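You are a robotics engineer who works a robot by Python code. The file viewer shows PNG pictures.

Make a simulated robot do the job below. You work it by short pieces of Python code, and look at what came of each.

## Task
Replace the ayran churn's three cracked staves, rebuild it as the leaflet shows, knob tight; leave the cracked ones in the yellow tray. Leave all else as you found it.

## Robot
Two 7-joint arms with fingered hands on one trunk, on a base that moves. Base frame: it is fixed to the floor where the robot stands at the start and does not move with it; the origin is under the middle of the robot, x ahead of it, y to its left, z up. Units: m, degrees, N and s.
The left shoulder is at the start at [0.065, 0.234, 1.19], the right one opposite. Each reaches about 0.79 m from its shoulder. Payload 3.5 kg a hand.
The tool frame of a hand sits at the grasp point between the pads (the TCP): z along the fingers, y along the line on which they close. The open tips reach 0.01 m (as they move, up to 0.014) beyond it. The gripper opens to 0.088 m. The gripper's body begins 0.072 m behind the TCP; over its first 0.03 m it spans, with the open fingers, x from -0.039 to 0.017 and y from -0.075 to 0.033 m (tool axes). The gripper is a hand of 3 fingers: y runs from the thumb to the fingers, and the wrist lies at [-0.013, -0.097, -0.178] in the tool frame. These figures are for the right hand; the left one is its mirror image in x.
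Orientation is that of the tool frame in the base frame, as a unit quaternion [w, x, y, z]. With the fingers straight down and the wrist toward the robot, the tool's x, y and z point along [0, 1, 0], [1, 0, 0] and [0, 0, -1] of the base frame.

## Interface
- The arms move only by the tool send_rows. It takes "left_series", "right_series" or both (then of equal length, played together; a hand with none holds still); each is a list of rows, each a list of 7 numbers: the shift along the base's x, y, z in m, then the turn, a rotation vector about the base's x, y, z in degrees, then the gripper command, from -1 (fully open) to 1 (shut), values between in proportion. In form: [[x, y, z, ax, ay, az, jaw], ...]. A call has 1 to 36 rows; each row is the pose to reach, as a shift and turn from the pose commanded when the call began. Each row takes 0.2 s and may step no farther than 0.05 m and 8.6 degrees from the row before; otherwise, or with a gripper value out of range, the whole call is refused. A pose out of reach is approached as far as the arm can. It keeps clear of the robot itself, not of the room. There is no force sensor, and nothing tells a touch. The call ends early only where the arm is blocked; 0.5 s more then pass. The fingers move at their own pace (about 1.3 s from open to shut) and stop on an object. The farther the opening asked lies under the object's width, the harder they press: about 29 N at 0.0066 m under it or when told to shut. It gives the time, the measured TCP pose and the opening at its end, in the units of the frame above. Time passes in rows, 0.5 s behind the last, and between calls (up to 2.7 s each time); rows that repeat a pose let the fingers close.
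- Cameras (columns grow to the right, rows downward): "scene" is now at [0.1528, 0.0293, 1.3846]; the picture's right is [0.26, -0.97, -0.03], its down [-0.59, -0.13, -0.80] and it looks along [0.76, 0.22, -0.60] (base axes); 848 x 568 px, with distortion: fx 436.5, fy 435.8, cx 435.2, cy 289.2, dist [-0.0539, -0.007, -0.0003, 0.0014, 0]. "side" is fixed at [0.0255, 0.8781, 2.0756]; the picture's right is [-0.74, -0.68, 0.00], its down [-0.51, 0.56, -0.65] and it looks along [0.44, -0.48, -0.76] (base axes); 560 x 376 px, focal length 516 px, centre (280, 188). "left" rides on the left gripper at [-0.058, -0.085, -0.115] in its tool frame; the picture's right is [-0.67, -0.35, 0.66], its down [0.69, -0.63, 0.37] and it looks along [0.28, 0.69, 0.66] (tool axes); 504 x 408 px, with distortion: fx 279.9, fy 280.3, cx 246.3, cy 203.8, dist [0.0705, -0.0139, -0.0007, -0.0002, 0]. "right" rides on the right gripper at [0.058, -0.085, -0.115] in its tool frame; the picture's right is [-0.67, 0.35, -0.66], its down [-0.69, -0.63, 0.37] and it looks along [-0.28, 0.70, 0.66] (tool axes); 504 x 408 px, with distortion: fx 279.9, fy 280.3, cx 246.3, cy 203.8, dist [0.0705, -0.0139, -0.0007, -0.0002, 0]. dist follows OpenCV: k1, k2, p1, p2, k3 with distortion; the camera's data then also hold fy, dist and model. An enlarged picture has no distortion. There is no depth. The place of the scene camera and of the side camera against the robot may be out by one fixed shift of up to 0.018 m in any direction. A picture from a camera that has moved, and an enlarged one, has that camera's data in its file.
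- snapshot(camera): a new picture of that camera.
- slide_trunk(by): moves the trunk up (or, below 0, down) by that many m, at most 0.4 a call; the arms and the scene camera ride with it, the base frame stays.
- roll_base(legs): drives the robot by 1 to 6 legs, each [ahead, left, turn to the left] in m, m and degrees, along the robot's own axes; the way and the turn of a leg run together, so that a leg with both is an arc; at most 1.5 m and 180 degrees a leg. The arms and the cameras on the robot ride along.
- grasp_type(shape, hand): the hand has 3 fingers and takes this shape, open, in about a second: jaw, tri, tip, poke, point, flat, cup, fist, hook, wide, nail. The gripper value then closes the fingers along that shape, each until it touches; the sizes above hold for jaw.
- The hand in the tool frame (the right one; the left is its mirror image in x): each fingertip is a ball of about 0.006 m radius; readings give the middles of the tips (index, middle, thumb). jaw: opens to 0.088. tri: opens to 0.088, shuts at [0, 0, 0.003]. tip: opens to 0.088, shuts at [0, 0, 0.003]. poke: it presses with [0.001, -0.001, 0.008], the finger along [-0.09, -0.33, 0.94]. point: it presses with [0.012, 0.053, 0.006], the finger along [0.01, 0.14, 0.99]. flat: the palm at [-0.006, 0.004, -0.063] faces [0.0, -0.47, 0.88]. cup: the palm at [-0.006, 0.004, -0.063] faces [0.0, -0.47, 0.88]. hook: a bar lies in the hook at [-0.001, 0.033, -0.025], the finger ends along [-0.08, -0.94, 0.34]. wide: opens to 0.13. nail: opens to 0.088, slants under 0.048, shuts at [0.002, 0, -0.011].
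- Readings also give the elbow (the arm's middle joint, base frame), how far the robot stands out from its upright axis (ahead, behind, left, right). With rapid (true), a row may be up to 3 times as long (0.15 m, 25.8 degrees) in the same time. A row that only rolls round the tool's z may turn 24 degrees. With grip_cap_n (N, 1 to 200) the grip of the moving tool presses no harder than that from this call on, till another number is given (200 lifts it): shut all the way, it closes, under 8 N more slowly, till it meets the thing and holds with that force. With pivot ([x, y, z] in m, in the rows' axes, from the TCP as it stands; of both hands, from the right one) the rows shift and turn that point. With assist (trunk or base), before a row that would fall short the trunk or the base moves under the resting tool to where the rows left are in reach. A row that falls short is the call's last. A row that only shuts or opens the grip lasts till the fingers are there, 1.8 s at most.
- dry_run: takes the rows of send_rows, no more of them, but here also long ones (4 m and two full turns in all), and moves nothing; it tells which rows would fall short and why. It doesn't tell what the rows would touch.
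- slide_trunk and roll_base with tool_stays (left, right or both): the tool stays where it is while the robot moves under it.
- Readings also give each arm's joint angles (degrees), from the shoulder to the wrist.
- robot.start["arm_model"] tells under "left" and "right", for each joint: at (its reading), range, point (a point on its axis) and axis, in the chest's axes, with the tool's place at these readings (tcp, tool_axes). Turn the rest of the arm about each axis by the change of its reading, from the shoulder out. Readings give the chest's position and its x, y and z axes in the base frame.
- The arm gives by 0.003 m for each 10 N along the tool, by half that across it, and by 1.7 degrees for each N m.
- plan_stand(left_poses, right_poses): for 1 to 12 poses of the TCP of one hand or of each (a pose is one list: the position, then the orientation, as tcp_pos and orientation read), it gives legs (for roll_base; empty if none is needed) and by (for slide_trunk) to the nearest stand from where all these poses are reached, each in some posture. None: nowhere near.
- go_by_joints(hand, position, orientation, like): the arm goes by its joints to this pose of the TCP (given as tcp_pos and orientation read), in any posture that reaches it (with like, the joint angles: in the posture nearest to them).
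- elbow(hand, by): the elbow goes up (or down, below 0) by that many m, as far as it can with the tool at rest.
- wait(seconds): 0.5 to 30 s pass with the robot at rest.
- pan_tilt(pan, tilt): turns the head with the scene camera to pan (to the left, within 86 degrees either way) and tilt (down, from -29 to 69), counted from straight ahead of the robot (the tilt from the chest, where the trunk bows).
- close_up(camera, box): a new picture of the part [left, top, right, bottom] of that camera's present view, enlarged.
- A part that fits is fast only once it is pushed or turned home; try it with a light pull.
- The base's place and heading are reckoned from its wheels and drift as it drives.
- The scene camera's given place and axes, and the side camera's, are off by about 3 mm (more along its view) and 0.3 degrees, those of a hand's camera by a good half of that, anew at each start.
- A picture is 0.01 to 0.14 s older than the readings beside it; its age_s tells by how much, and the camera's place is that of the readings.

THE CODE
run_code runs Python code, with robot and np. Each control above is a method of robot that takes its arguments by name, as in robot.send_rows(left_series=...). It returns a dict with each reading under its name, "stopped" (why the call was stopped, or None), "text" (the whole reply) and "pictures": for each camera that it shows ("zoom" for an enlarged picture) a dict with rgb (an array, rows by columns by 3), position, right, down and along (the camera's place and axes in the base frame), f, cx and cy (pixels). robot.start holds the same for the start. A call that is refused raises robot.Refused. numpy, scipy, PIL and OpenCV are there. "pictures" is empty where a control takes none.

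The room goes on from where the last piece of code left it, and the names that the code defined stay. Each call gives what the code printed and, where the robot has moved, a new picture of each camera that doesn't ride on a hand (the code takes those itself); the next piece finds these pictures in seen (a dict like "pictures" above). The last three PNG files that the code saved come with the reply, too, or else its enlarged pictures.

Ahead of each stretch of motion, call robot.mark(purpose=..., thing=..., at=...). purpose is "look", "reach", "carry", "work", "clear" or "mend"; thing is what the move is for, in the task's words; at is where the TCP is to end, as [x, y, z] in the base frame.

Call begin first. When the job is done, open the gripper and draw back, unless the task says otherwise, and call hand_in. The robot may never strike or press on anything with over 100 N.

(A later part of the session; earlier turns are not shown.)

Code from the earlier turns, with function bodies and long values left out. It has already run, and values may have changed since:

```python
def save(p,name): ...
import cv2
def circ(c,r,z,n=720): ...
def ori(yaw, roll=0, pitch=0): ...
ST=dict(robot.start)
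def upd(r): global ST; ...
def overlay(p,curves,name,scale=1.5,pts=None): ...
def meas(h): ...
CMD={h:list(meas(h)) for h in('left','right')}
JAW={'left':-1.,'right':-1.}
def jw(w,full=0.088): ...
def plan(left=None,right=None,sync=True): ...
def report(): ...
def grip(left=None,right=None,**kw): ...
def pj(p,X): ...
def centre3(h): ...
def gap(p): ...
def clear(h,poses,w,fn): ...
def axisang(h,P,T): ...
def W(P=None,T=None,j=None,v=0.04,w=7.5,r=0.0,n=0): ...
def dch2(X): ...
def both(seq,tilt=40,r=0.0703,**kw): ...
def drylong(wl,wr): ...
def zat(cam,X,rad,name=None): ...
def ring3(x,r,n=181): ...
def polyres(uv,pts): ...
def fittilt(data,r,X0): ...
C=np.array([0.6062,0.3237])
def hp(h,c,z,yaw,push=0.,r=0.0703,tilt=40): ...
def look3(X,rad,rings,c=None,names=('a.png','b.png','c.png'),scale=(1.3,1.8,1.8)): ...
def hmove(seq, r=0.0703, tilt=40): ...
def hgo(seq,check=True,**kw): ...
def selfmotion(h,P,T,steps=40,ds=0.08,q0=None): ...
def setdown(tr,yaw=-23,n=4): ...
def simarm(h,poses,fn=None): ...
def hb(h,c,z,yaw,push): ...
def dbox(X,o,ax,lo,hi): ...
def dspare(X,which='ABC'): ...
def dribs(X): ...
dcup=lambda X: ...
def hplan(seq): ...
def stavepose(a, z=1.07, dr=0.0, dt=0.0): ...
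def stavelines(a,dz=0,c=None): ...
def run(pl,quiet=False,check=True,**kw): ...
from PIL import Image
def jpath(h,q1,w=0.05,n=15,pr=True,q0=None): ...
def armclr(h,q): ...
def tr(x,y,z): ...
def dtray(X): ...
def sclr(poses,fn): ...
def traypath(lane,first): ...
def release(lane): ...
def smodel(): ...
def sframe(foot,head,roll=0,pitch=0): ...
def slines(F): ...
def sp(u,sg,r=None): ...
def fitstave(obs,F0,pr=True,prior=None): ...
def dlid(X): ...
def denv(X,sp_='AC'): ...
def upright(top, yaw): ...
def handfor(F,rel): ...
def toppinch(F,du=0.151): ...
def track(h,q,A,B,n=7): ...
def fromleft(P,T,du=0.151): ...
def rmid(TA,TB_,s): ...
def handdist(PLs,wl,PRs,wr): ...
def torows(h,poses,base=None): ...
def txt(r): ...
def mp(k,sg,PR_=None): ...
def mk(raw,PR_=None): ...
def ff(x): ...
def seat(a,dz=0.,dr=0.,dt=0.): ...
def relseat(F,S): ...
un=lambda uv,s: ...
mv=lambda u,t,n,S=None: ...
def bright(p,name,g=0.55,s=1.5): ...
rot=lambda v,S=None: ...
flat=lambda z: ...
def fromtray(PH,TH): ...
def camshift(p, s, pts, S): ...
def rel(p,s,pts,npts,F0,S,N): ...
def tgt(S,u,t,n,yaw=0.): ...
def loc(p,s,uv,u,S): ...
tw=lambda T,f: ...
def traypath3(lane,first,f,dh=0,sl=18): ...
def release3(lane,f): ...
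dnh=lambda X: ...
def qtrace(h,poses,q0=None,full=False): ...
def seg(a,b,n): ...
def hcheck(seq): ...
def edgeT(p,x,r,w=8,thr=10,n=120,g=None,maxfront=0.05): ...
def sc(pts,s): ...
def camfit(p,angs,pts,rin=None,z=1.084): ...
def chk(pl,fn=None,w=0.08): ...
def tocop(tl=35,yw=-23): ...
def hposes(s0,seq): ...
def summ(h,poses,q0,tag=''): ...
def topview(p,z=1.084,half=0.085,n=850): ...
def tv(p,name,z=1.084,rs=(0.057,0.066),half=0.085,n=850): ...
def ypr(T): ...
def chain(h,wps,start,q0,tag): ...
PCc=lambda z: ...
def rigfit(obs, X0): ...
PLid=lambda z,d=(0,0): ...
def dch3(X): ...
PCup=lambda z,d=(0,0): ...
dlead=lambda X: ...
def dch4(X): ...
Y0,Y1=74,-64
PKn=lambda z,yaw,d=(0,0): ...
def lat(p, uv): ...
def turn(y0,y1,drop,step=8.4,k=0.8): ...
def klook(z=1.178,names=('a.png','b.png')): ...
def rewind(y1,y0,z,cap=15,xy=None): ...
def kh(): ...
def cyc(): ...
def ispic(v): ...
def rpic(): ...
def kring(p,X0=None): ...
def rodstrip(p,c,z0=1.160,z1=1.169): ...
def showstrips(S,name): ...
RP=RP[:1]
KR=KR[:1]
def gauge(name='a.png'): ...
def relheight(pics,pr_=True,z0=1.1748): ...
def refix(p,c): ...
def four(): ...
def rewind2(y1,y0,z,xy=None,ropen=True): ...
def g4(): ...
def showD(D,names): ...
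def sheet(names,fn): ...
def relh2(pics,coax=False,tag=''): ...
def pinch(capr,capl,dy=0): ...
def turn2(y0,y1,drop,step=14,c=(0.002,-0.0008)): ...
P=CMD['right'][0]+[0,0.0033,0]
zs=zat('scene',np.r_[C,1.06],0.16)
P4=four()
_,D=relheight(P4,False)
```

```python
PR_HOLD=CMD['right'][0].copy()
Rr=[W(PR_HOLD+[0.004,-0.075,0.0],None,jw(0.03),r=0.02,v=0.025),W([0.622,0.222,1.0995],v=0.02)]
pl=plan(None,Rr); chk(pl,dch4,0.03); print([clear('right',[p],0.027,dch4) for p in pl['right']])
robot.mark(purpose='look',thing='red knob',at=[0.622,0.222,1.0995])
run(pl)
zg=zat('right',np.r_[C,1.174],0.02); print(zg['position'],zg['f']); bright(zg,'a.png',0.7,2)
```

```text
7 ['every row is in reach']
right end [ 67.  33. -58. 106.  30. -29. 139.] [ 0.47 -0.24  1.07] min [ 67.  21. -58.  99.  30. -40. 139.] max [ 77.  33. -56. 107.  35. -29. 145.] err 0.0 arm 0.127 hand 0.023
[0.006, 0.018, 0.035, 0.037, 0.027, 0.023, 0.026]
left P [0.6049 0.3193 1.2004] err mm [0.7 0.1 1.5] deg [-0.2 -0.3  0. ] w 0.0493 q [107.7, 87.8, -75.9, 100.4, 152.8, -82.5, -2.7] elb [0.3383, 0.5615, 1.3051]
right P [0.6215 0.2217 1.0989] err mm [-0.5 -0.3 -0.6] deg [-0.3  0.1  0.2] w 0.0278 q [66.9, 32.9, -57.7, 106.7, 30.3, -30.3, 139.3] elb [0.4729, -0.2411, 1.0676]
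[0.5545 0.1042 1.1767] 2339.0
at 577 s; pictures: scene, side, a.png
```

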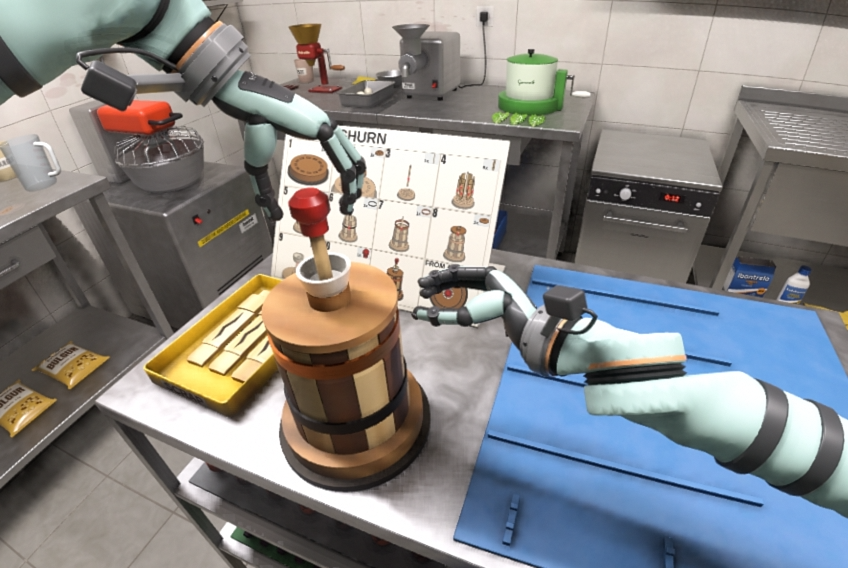

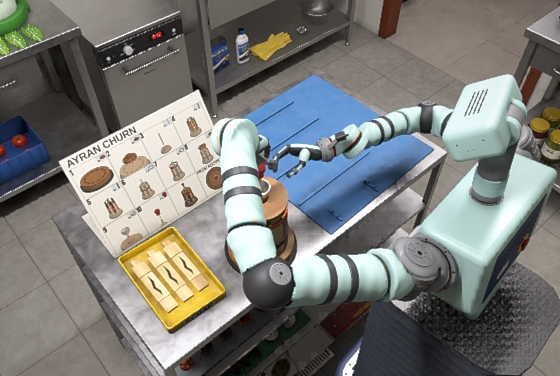

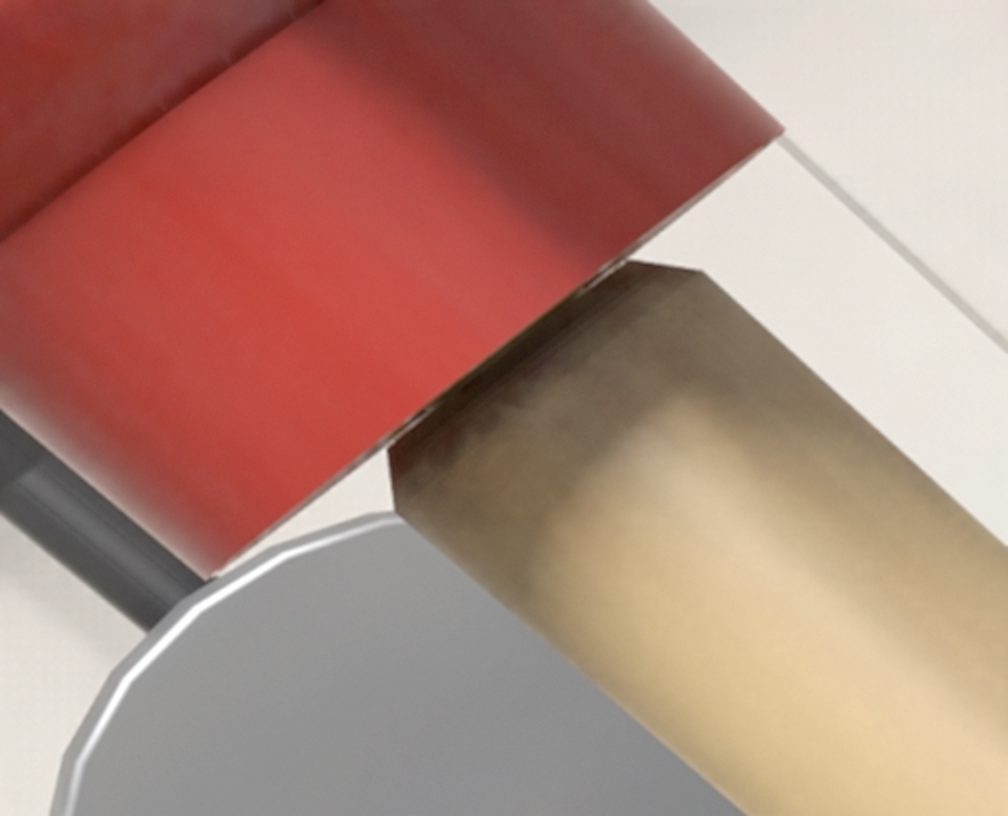

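```python
def levelview(name='a.png',rad=0.009,n=4):
    ims=[zat('right',np.r_[C+[0.0005,-0.001],1.1745],rad) for i in range(n)]; p=dict(ims[0]); p['rgb']=np.mean([np.asarray(a['rgb']).astype(float) for a in ims],0)
    v=p['position'][:2]-C; v/=np.linalg.norm(v); rt=np.array([-v[1],v[0]])
    s=np.linspace(-0.016,0.016,1280); z=np.linspace(1.180,1.168,480); S,Z=np.meshgrid(s,z)
    uv=pj(p,np.c_[C[0]+rt[0]*S.ravel(),C[1]+rt[1]*S.ravel(),Z.ravel()]).astype('float32')
    im=cv2.remap(p['rgb'].astype('float32'),uv[:,0].reshape(S.shape),uv[:,1].reshape(S.shape),cv2.INTER_CUBIC)
    Image.fromarray((255*(np.clip(im,0,255)/255)**0.7).astype('uint8')).save(name); return im,p
im,p_=levelview(rad=0.012); print(p_['f'])
Image.fromarray(np.clip(im[120:330,380:900],0,255).astype('uint8')).resize((1300,525),Image.BICUBIC).save('b.png')
```

```text
3912.9
at 577 s; pictures: a.png, b.png
```

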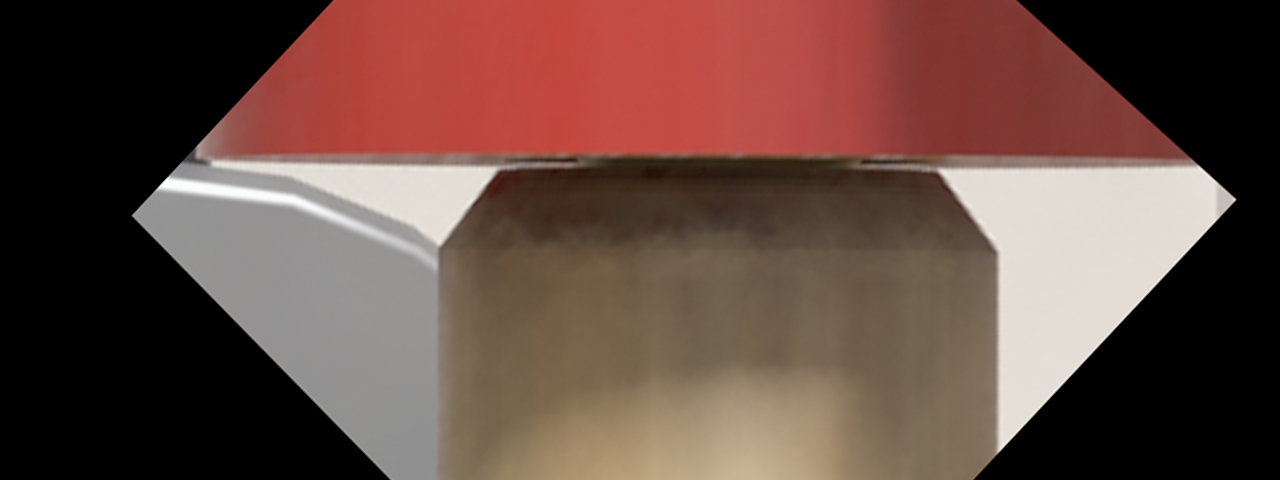

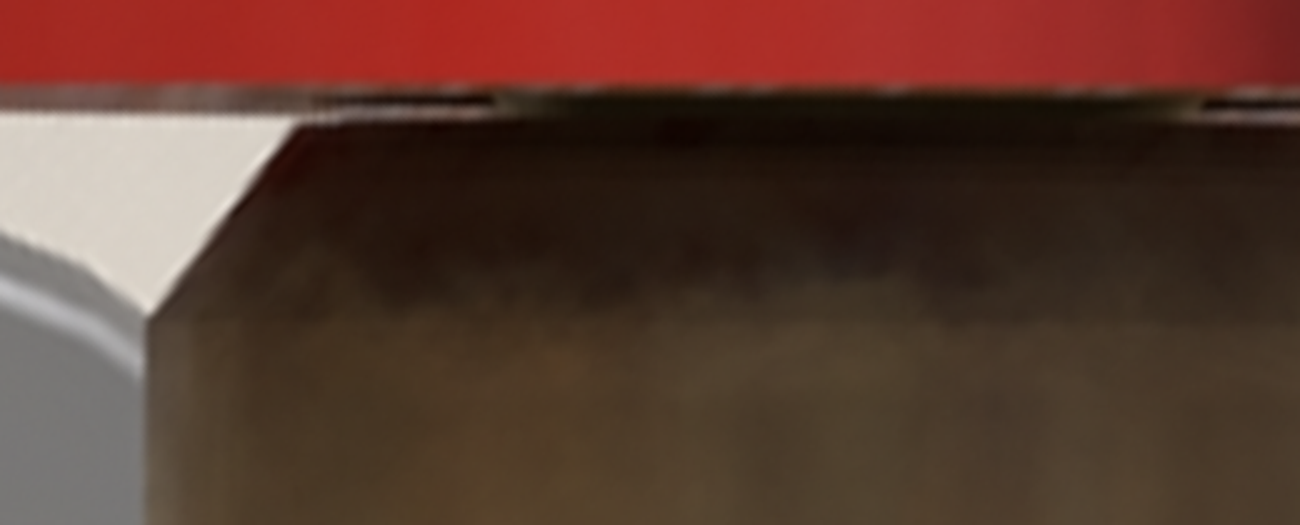

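```python
robot.mark(purpose='work',thing='red knob',at=[float(C[0]),float(C[1]),1.2])
YS=38; cK=np.array([0.0018,-0.001,0]); PV=np.array([0.6052,0.3230,1.2003])
PRh=np.array([0.6070,0.3200,1.1565])
Rr=[W(PRh+[0.004,-0.075,0.0],None,jw(0.026),r=0.02,v=0.025),W(PRh+[0,-0.012,0],v=0.025),W(PRh,j=jw(0.023),v=0.006)]
L=[W(PV-ori(YS)@cK,ori(YS),jw(0.049),w=8.4)]
pl=plan(L,Rr,sync=False); chk(pl,dch4,0.049); run(pl)
gauge('a.png'); P4=four()
try: relh2(P4)
except Exception as e: print(e)
zl=zat('left',np.r_[C,1.2],0.035); Pm,Tm=meas('left'); Xk=Pm+Tm@(cK+[0,0,0.003]); overlay(zl,[circ(Xk[:2],0.018,1.2035,100)],'b.png',1.5)
```

```text
13 ['every row is in reach']
left end [ 136.   76. -102.  114.  126. -112.  133.] [0.35 0.5  1.38] min [ 109.   76. -102.  103.  117. -112.    5.] max [136.  91. -77. 118. 147. -75. 133.] err 0.0 arm 0.164 hand 0.018
right end [ 78.  17. -57.  95.  32. -40. 144.] [ 0.49 -0.14  1.1 ] min [ 69.  17. -57.  95.  32. -40. 140.] max [ 78.  32. -56. 107.  35. -33. 144.] err 0.0001 arm 0.11 hand 0.007
left P [0.6069 0.3227 1.2008] err mm [-0.2  0.5  0.5] deg [-0.1  0.2  0.4] w 0.0493 q [136.2, 75.8, -102.1, 114.2, 127.1, -112.7, 134.5] elb [0.3497, 0.5053, 1.38]
right P [0.6063 0.3205 1.1567] err mm [-0.7  0.5  0.2] deg [-0.3  0.1  0.2] w 0.0228 q [78.9, 17.5, -57.4, 96.4, 32.1, -40.8, 145.9] elb [0.4963, -0.1442, 1.1053]
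knob [0.604  0.3177 1.176 ] dz mm -0.75
 knob - cup mm [ 1.12  0.67 40.95] radii [26.78 12.85 27.04 12.65 27.42 13.31 27.08 12.97] 0.056
at 580 s; pictures: scene, side, a.png, b.png
```

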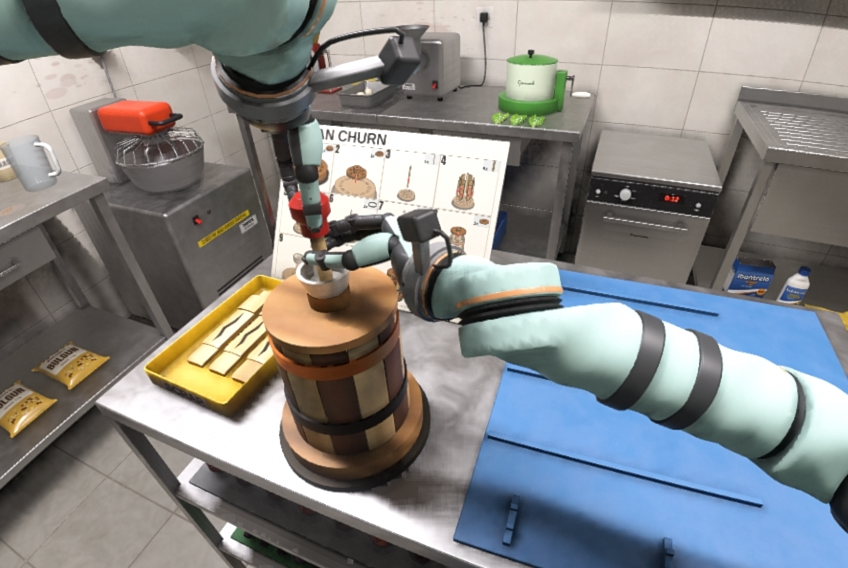

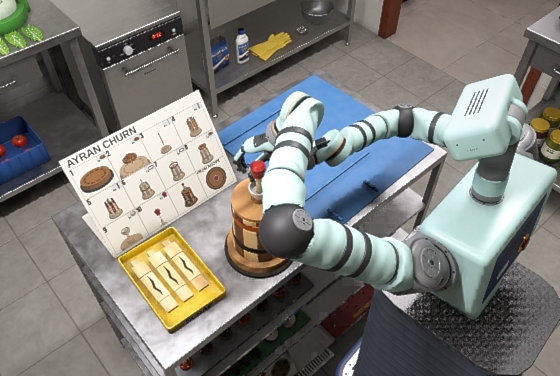

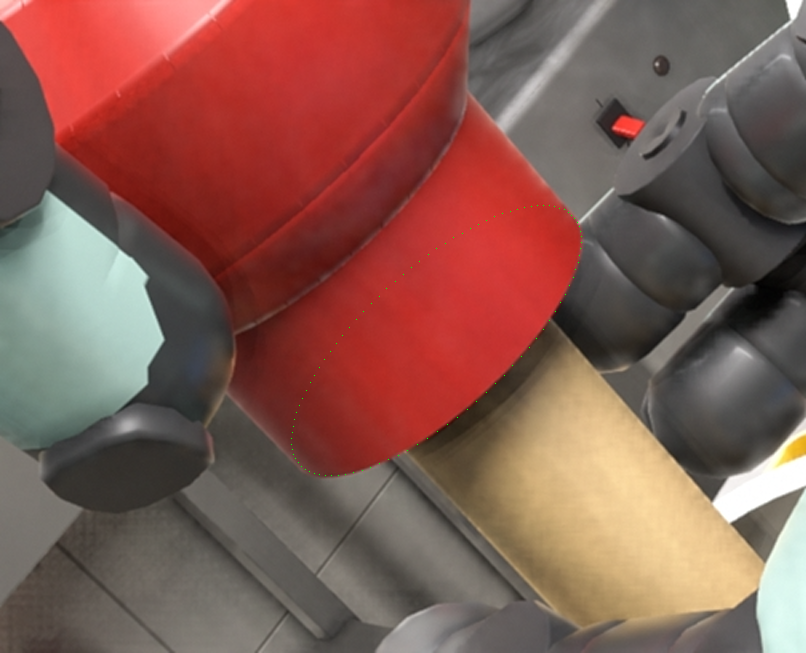

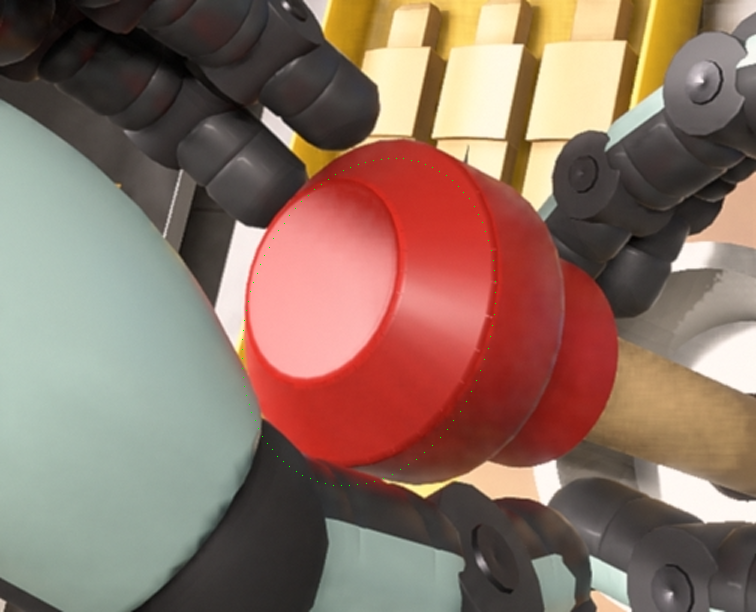

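```python
grip(left=1,grip_cap_n=18); print(centre3('left')); gauge('a.png')
zl=zat('left',np.r_[C,1.2],0.035); Pm,Tm=meas('left'); Xk=Pm+Tm@(cK+[0,0,0.003]); overlay(zl,[circ(Xk[:2],0.018,1.2035,100)],'b.png',1.5)
save(zat('side',np.r_[C,1.165],0.03),'c.png')
```

```text
left P [0.6067 0.3232 1.2009] err mm [-0.4  1.   0.6] deg [-0.1  0.2  0.2] w 0.0282 q [136.2, 75.8, -102.1, 114.3, 127.1, -112.7, 134.3] elb [0.3497, 0.5053, 1.38]
right P [0.6065 0.3216 1.1565] err mm [-0.5  1.6  0. ] deg [-0.3  0.1  0.2] w 0.0228 q [78.9, 17.5, -57.4, 96.4, 32.2, -40.8, 145.9] elb [0.4963, -0.1442, 1.1053]
(array([-0.0013, -0.0011]), np.float64(0.02140443649753308))
knob [0.6038 0.3171 1.1755] dz mm -1.23
at 582 s; pictures: scene, side, a.png, b.png, c.png
```

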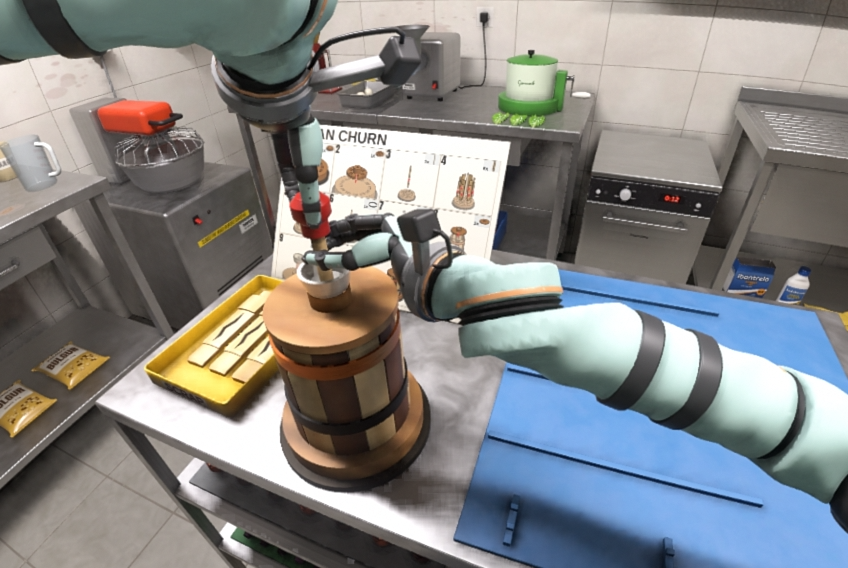

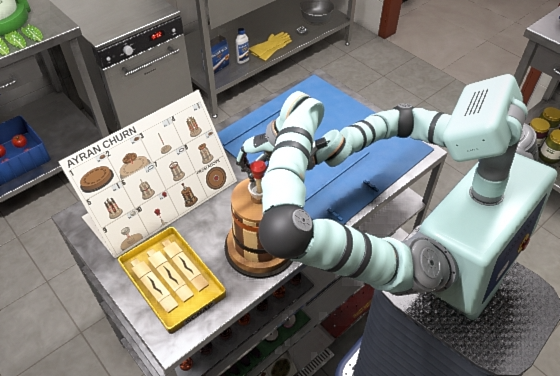

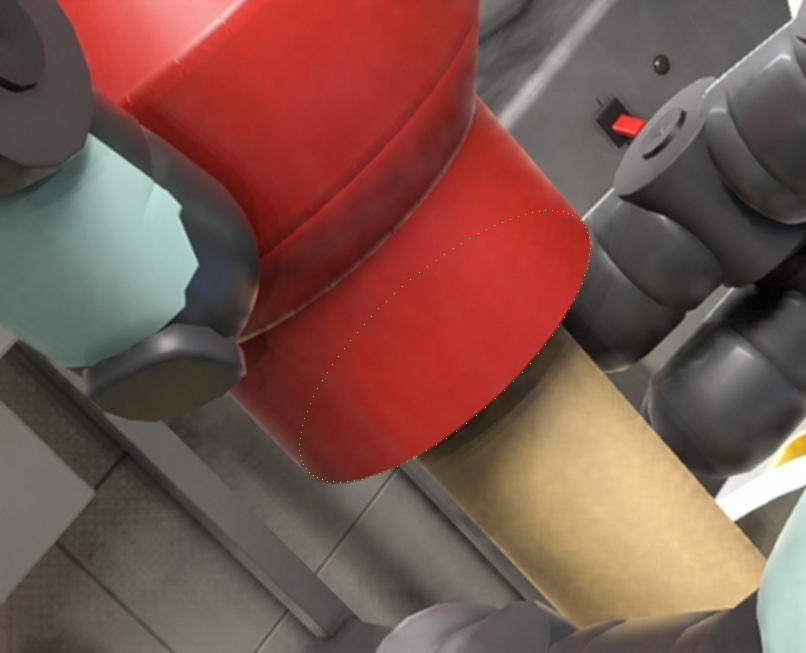

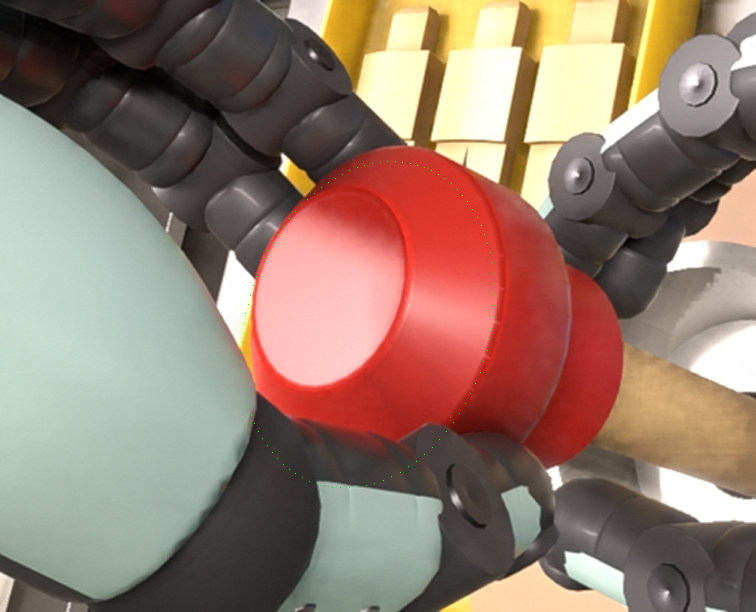

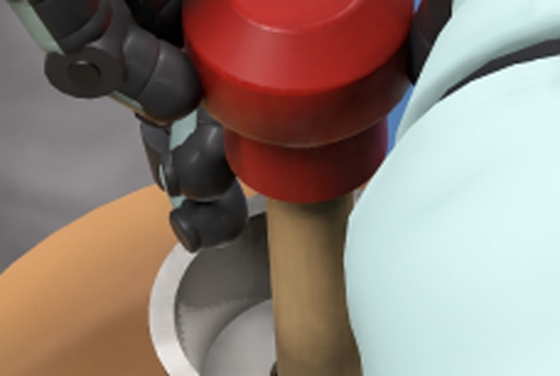

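```python
print(CMD,JAW)
print(gauge('g.png'))
```

```text
{'left': [array([0.6071, 0.3222, 1.2003]), array([[-0.6157,  0.788 ,  0.    ],
       [ 0.788 ,  0.6157,  0.    ],
       [ 0.    ,  0.    , -1.    ]])], 'right': [array([0.607 , 0.32  , 1.1565]), array([[-0.0194,  0.9903, -0.1378],
       [ 0.1378,  0.1392,  0.9806],
       [ 0.9903, -0.    , -0.1392]])], 'hoop': [array([0.6053, 0.3185, 1.08  ]), array([[ 0.9846, -0.1738, -0.0175],
       [ 0.1734,  0.9846, -0.0209],
       [ 0.0208,  0.0176,  0.9996]])]} {'left': 1, 'right': 0.4772727272727273, 'hoop': 31}
knob [0.6038 0.317  1.1756] dz mm -1.22
None
at 582 s; pictures: g.png
```

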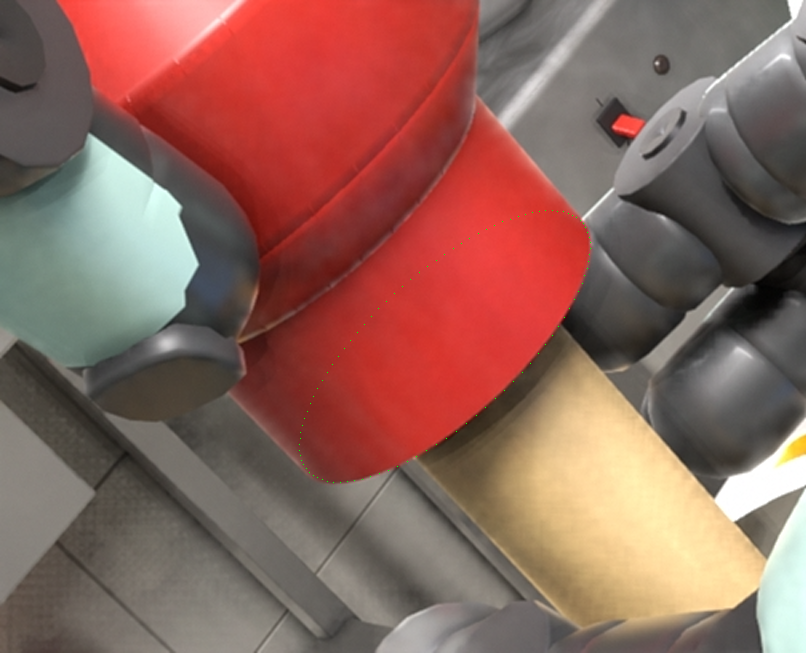

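```python
robot.mark(purpose='reach',thing='dasher rod below the knob',at=[0.608,0.3172,1.1565])
run({'left':[(CMD['left'][0]+[0,0.0018,0],CMD['left'][1],1)],'right':[(CMD['right'][0]+[0.001,-0.0028,0],CMD['right'][1],JAW['right'])]})
gauge('g.png'); print(CMD['right'][0], KR[-1][0][:2]-CMD['right'][0][:2], 'want (-0.0045,0.0017)')
print(centre3('left'))
```

```text
left P [0.606  0.3238 1.1995] err mm [-1.1 -0.2 -0.8] deg [-0.1  0.2  0.2] w 0.0265 q [136.1, 76.1, -102.1, 114.4, 126.9, -112.6, 134.2] elb [0.353, 0.5066, 1.3784]
right P [0.6078 0.3172 1.1561] err mm [-0.2  0.  -0.4] deg [-0.3  0.1  0.2] w 0.0228 q [78.6, 18.0, -57.4, 96.8, 32.3, -40.7, 145.7] elb [0.4964, -0.1482, 1.1027]
knob [0.6032 0.3216 1.1764] dz mm -0.42
[0.608  0.3172 1.1565] [-0.0048  0.0045] want (-0.0045,0.0017)
(array([-0.0012, -0.001 ]), np.float64(0.021306393456695147))
at 582 s; pictures: scene, side, g.png
```

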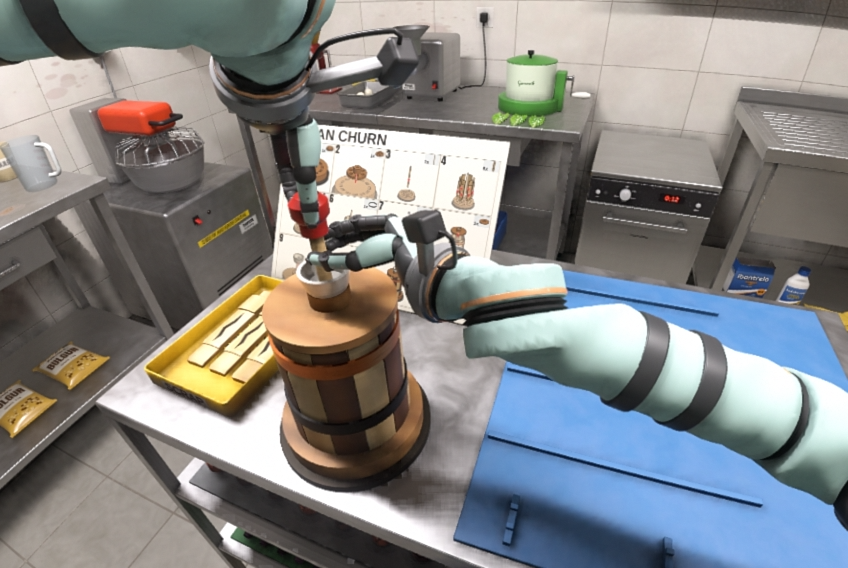

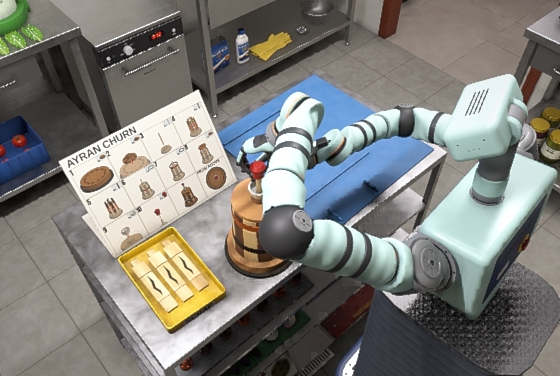

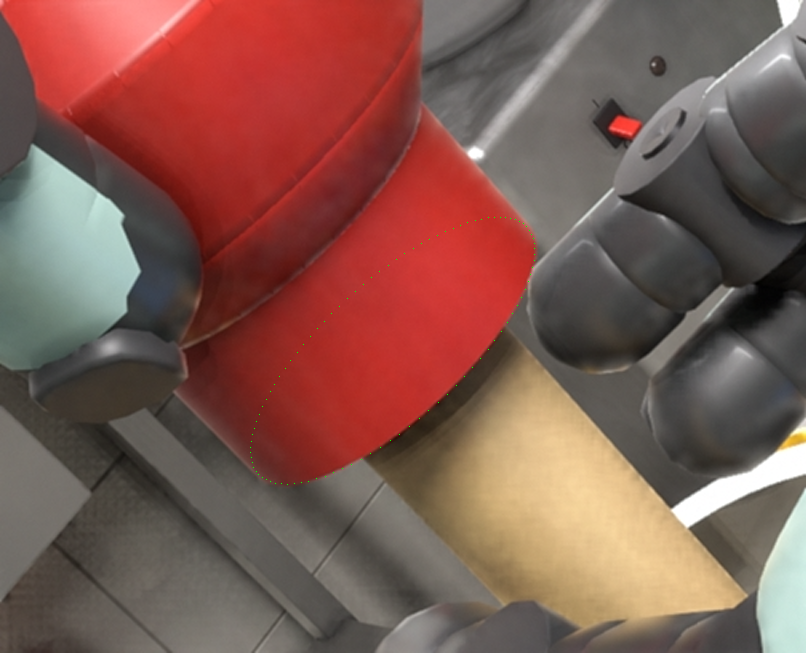

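```python
Rt=np.array([[-0.67,0.35,-0.66],[-0.69,-0.63,0.37],[-0.28,0.70,0.66]]); U,_,Vt=np.linalg.svd(Rt); Rt=U@Vt; pc=np.array([0.058,-0.085,-0.115])
def intool(p,k):
    R=np.array([p['right'],p['down'],p['along']]); return pc+Rt.T@(R@(k-np.array(p['position'])))
print(len(RP),len(KR))
for p,k in zip(RP,KR): print(np.round(k[0],4), np.round(intool(p,k[0])*1000,1), np.round(p['position'],4))
```

```text
20 20
[0.6019 0.3218 1.1768] [19.1 -4.9  0.4] [0.5385 0.2031 1.2326]
[0.6029 0.3214 1.1764] [18.7 -4.  -0.1] [0.5385 0.2031 1.2326]
[0.6029 0.3215 1.1759] [18.3 -4.   0. ] [0.5385 0.2031 1.2326]
[0.6025 0.3207 1.1765] [18.7 -4.5 -0.8] [0.5385 0.2031 1.2326]
[0.6022 0.3204 1.177 ] [19.1 -4.9 -1.1] [0.5385 0.2031 1.2326]
[0.6022 0.3225 1.1762] [18.7 -4.5  1.1] [0.5385 0.2031 1.2326]
[0.6021 0.3182 1.1763] [18.1 -5.2 -3.1] [0.5385 0.2031 1.2326]
[0.6024 0.3195 1.1764] [18.5 -4.7 -1.9] [0.5385 0.2031 1.2326]
[0.6039 0.322  1.1754] [17.8 -2.9  0.5] [0.5385 0.2031 1.2326]
[0.6016 0.3291 1.1748] [18.2 -4.2  7.8] [0.5385 0.2031 1.2326]
[0.6038 0.3259 1.1753] [18.2 -2.5  4.3] [0.5385 0.2031 1.2326]
[0.603  0.3233 1.1753] [17.9 -3.6  1.9] [0.5385 0.2031 1.2326]
[0.6022 0.3191 1.1753] [17.3 -5.  -2.1] [0.5385 0.2031 1.2326]
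[0.6051 0.3064 1.1766] [ 16.7  -4.  -15.1] [0.5385 0.2031 1.2326]
[0.6046 0.3154 1.1763] [17.7 -3.2 -6.2] [0.5385 0.2031 1.2326]
[0.604  0.3163 1.176 ] [17.6 -3.6 -5.3] [0.5385 0.2031 1.2326]
[0.604  0.3177 1.176 ] [17.8 -3.5 -3.9] [0.5385 0.2031 1.2326]
[0.6038 0.3171 1.1755] [17.2 -3.7 -4.4] [0.5385 0.2031 1.2326]
[0.6038 0.3171 1.1756] [17.2 -3.7 -4.4] [0.5385 0.2031 1.2326]
[0.6032 0.3217 1.1764] [18.7 -3.7  0.1] [0.5385 0.2031 1.2326]
at 582 s; pictures: none, as the robot has not moved
```

```python
robot.mark(purpose='work',thing='knob (screw it tight, rod held)',at=[0.6067,0.3240,1.1995])
run({'right':[(CMD['right'][0],CMD['right'][1],1)]},quiet=True,grip_cap_n=15)
print(ST['right_width'],ST['right_fingertips'],ST['left_width'])
gauge('g0.png'); print(centre3('left'))
```

```text
0.0093 [[0.005, 0.0097, 0.0041], [-0.0093, 0.0093, 0.0028], [-0.0005, -0.0121, 0.0023]] 0.0265
knob [0.6029 0.3212 1.1764] dz mm -0.33
(array([-0.0012, -0.0005]), np.float64(0.021822602407770907))
at 584 s; pictures: scene, side, g0.png
```

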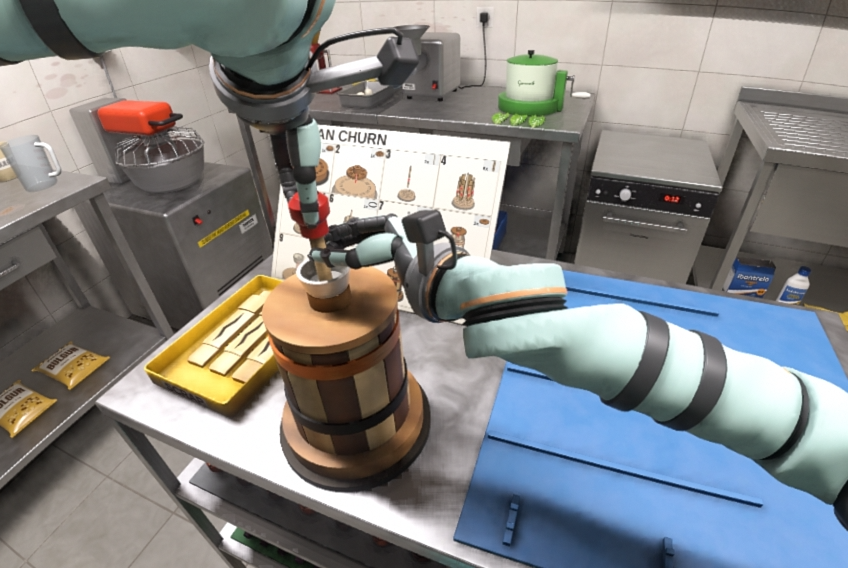

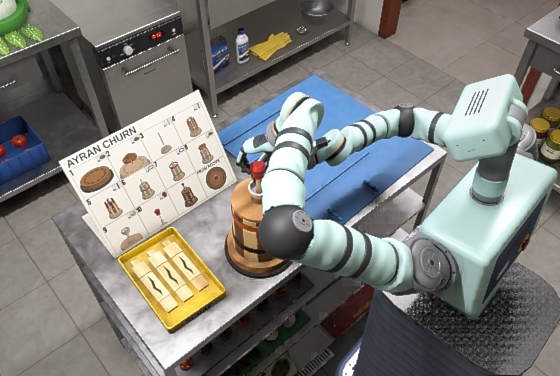

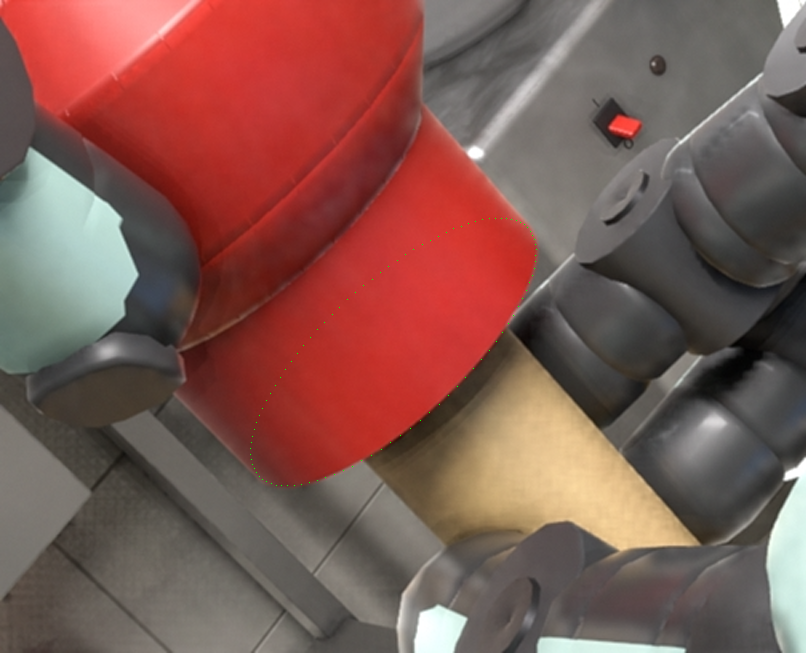

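```python
def rodpic(n=4):
    ps=[rpic() for i in range(n)]; p=dict(ps[0]); p['rgb']=np.mean([np.asarray(a['rgb']).astype(float) for a in ps],0); return p
def unroll(p,k,rad=0.007,z0=-0.002,z1=-0.014):
    v=p['position'][:2]-k[:2]; a0=np.arctan2(v[1],v[0]); a=a0+np.radians(np.linspace(-75,75,450)); z=np.linspace(z0,z1,240); A,Z=np.meshgrid(a,z)
    uv=pj(p,np.c_[k[0]+rad*np.cos(A.ravel()),k[1]+rad*np.sin(A.ravel()),k[2]+Z.ravel()]).astype('float32')
    return cv2.remap(p['rgb'].astype('float32'),uv[:,0].reshape(A.shape),uv[:,1].reshape(A.shape),cv2.INTER_CUBIC)
U0=[unroll(rodpic(),KR[-1][0],z0=-0.006,z1=-0.02)]
def turn3(y0,y1,drop,c=(-0.0008,-0.0008),step=8.5,off=(0,0)):
    n=int(np.ceil(abs(y1-y0)/step)); c=np.r_[c,0]; pv=CMD['left'][0]+CMD['left'][1]@c; out=[]
    for i in range(n):
        T=ori(y0+(y1-y0)*(i+1)/n); out.append((pv-T@c+np.r_[off,-drop]*(i+1)/n,T,1))
    run({'left':out}); print('end',centre3('left'),ST['right_fingertips'],ST['right_width'])
turn3(38,-4,0.0003)
gauge('g1.png'); U0.append(unroll(rodpic(),KR[-1][0],z0=-0.006,z1=-0.02))
def showU(Us,name='u.png'):
    o=[]
    for u in Us:
        g=u.mean(2); g=cv2.GaussianBlur(g,(0,0),2); h=g/cv2.GaussianBlur(g,(0,0),18)-1; o.append(np.clip(128+h*2500,0,255))
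    Image.fromarray(np.hstack([np.vstack([np.clip(u,0,255) for u in Us]),np.repeat(np.vstack(o)[...,None],3,2)]).astype('uint8')).save(name)
showU(U0)
```

```text
left P [0.606  0.3251 1.2018] err mm [-1.8  1.5  1.8] deg [ 0.6 -0.1 -0.1] w 0.0256 q [121.2, 88.7, -85.2, 117.1, 118.3, -88.3, 78.4] elb [0.3233, 0.557, 1.3287]
right P [0.6088 0.3161 1.1556] err mm [ 0.8 -1.1 -0.9] deg [-0.3  0.2  0. ] w 0.0073 q [78.5, 18.4, -57.3, 97.1, 32.4, -40.7, 145.7] elb [0.4976, -0.1498, 1.1002]
end (array([ 0.0025, -0.0011]), np.float64(0.02070813848824748)) [[0.0054, 0.0058, 0.0033], [-0.0088, 0.0068, 0.0026], [-0.0009, -0.0051, 0.0005]] 0.0073
knob [0.6039 0.331  1.1746] dz mm -2.15
at 585 s; pictures: scene, side, g1.png, u.png
```

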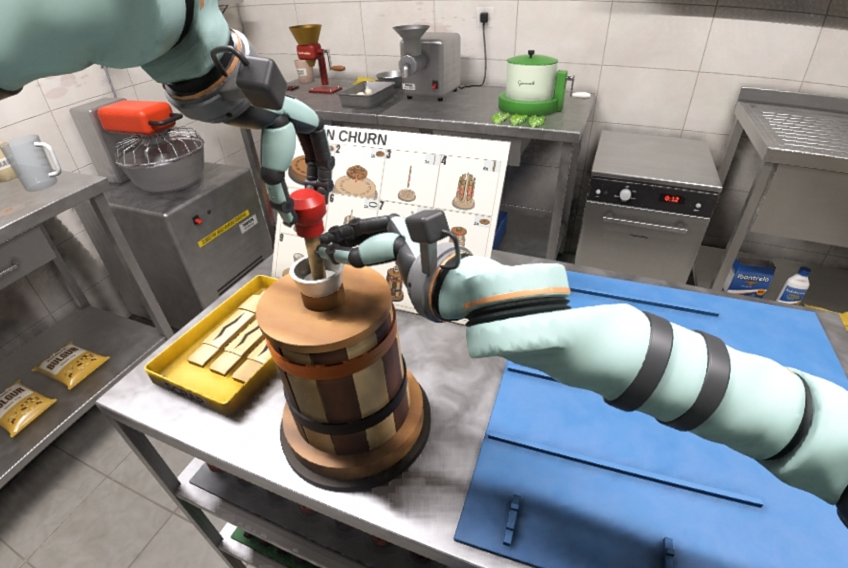

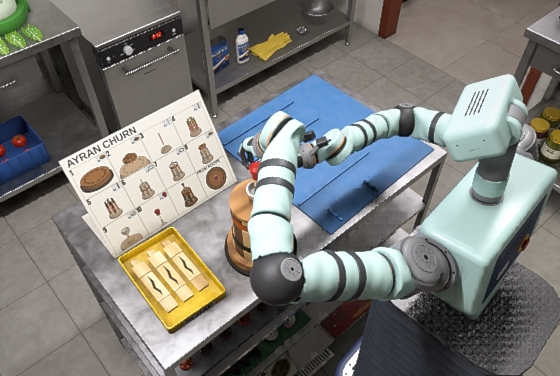

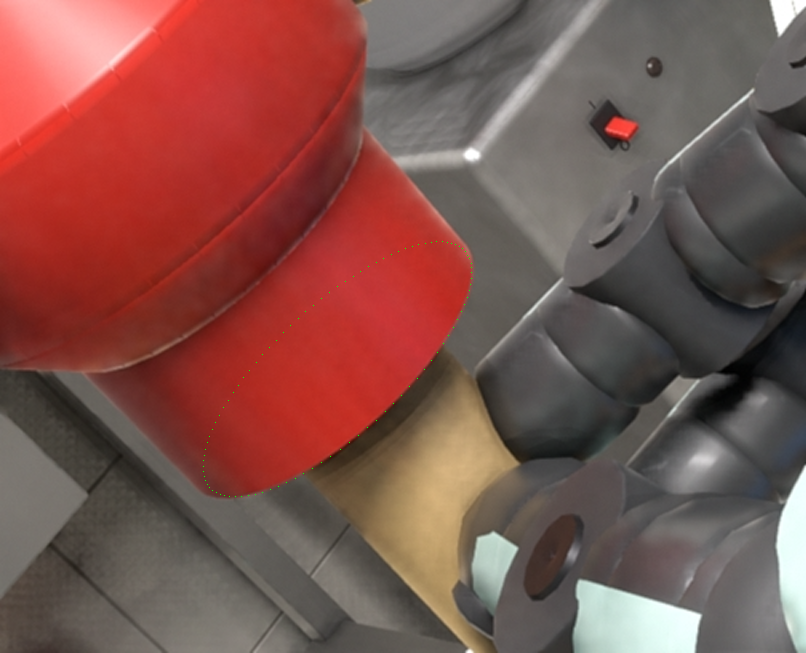

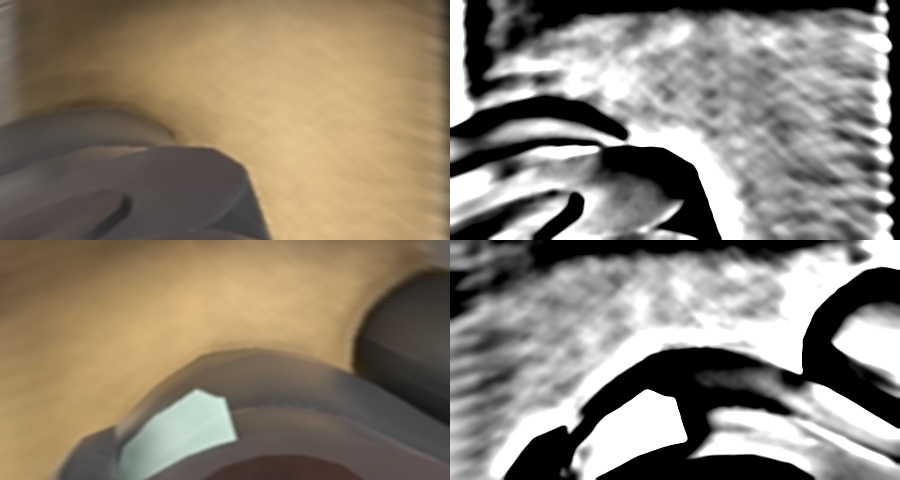

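```python
robot.mark(purpose='mend',thing='dasher rod (let it return to the middle)',at=list(CMD['right'][0]))
grip(right=jw(0.026))
gauge('g2.png'); print(centre3('left'),ST['left_width'])
```

```text
left P [0.6069 0.3254 1.2001] err mm [-0.9  1.8  0.1] deg [0.2 0.2 0. ] w 0.0271 q [121.2, 88.4, -85.3, 116.8, 118.5, -88.4, 78.6] elb [0.3243, 0.5574, 1.3294]
right P [0.6069 0.3174 1.1564] err mm [-1.1  0.2 -0.1] deg [-0.4  0.2  0.1] w 0.0271 q [78.6, 18.1, -57.4, 96.8, 32.3, -40.7, 145.7] elb [0.4965, -0.1525, 1.1026]
knob [0.6054 0.3255 1.1753] dz mm -1.45
(array([ 0.0013, -0.0012]), np.float64(0.021254674115745175)) 0.0271
at 587 s; pictures: scene, side, g2.png
```

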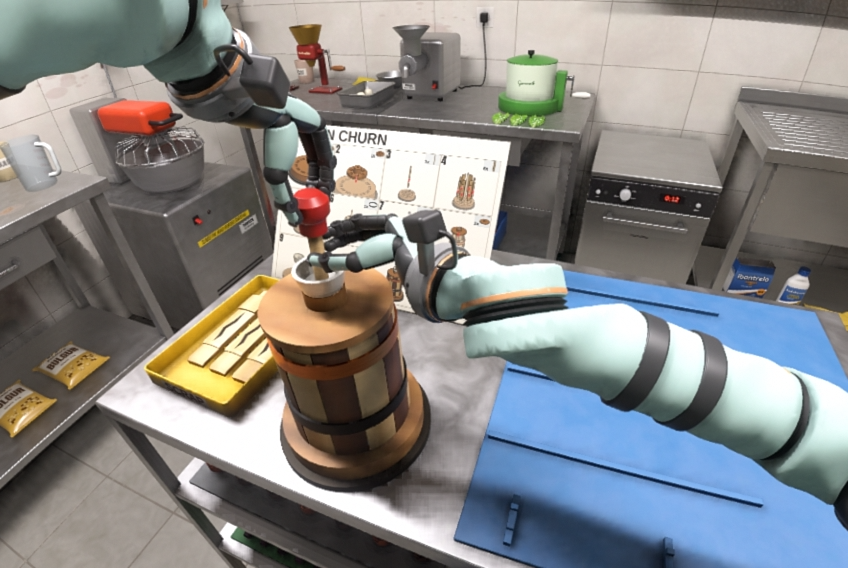

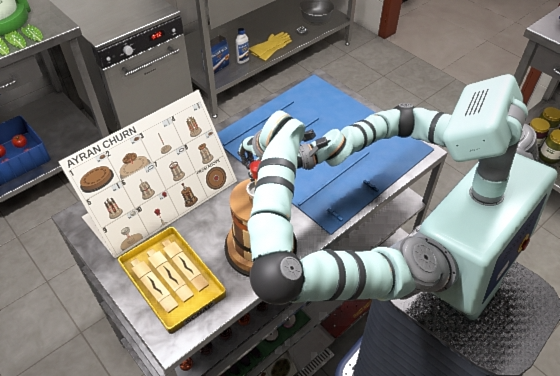

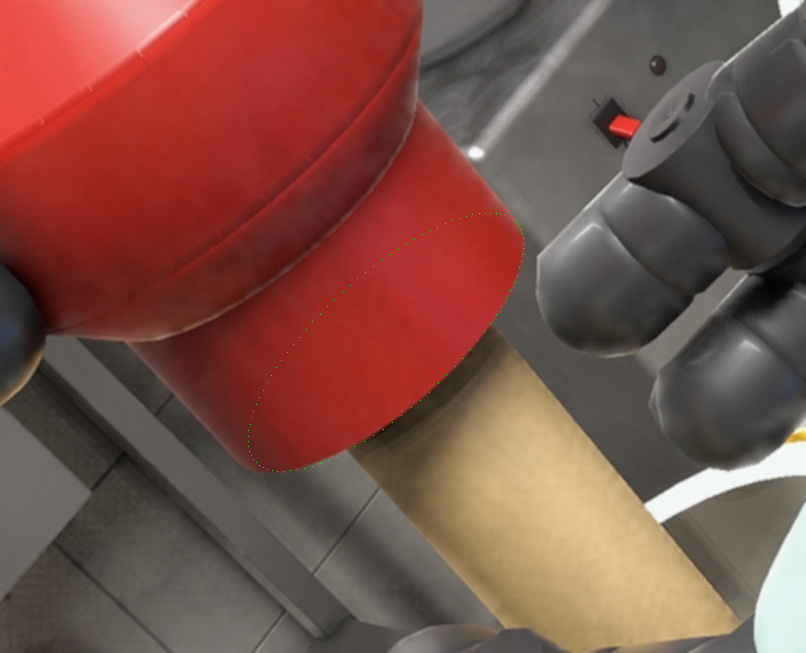

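```python
def checkrings(name='o.png',cam='scene',rad=0.14):
    p=zat(cam,np.r_[C,1.06],rad)
    overlay(p,[circ(C,0.0695,1.0943,150),circ(C,0.0703,1.065,150),circ(C,0.074,0.978,150),circ(C,0.0269,1.1343,80)],name,1.3)
checkrings()
```

```text
at 587 s; pictures: o.png
```

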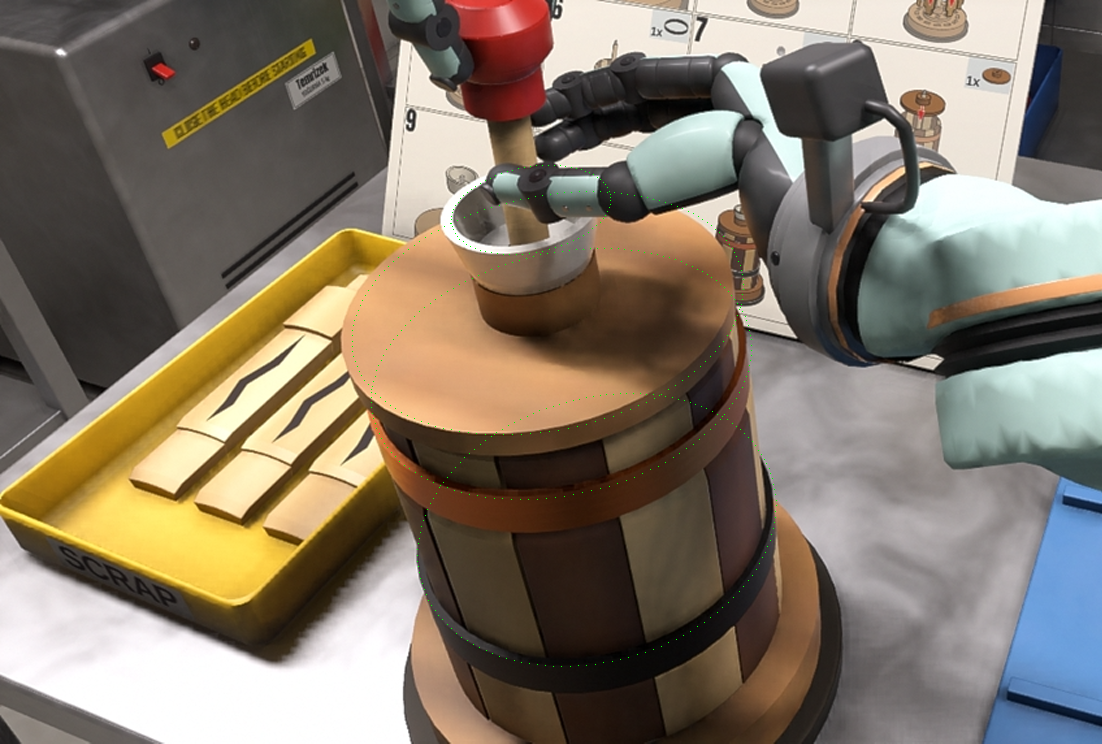

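```python
robot.mark(purpose='clear',thing='dasher rod (right hand draws back; knob eased to the middle)',at=[0.622,0.222,1.0995])
pl=plan(left=[W(CMD['left'][0]+[-0.001,-0.004,0],None,1,v=0.002)],right=[W(CMD['right'][0]+[0.004,-0.075,0],None,jw(0.03),r=0.02,v=0.025),W([0.622,0.222,1.0995],v=0.02)],sync=False)
print(len(pl['left']),len(pl['right']))
run(pl)
checkrings()
im2,p2=levelview('lv.png',rad=0.012)
```

```text
7 7
left P [0.6074 0.319  1.2022] err mm [ 0.6 -0.6  2.2] deg [ 0.2 -0.1  0.2] w 0.0248 q [121.5, 87.9, -85.3, 117.1, 118.4, -88.6, 79.7] elb [0.3293, 0.5548, 1.3321]
right P [0.6198 0.2242 1.1002] err mm [-2.2  2.2  0.7] deg [-0.3  0.1  0.2] w 0.0304 q [67.2, 32.8, -58.2, 106.6, 29.5, -30.3, 140.3] elb [0.4701, -0.2406, 1.0707]
at 589 s; pictures: scene, side, o.png, lv.png
```

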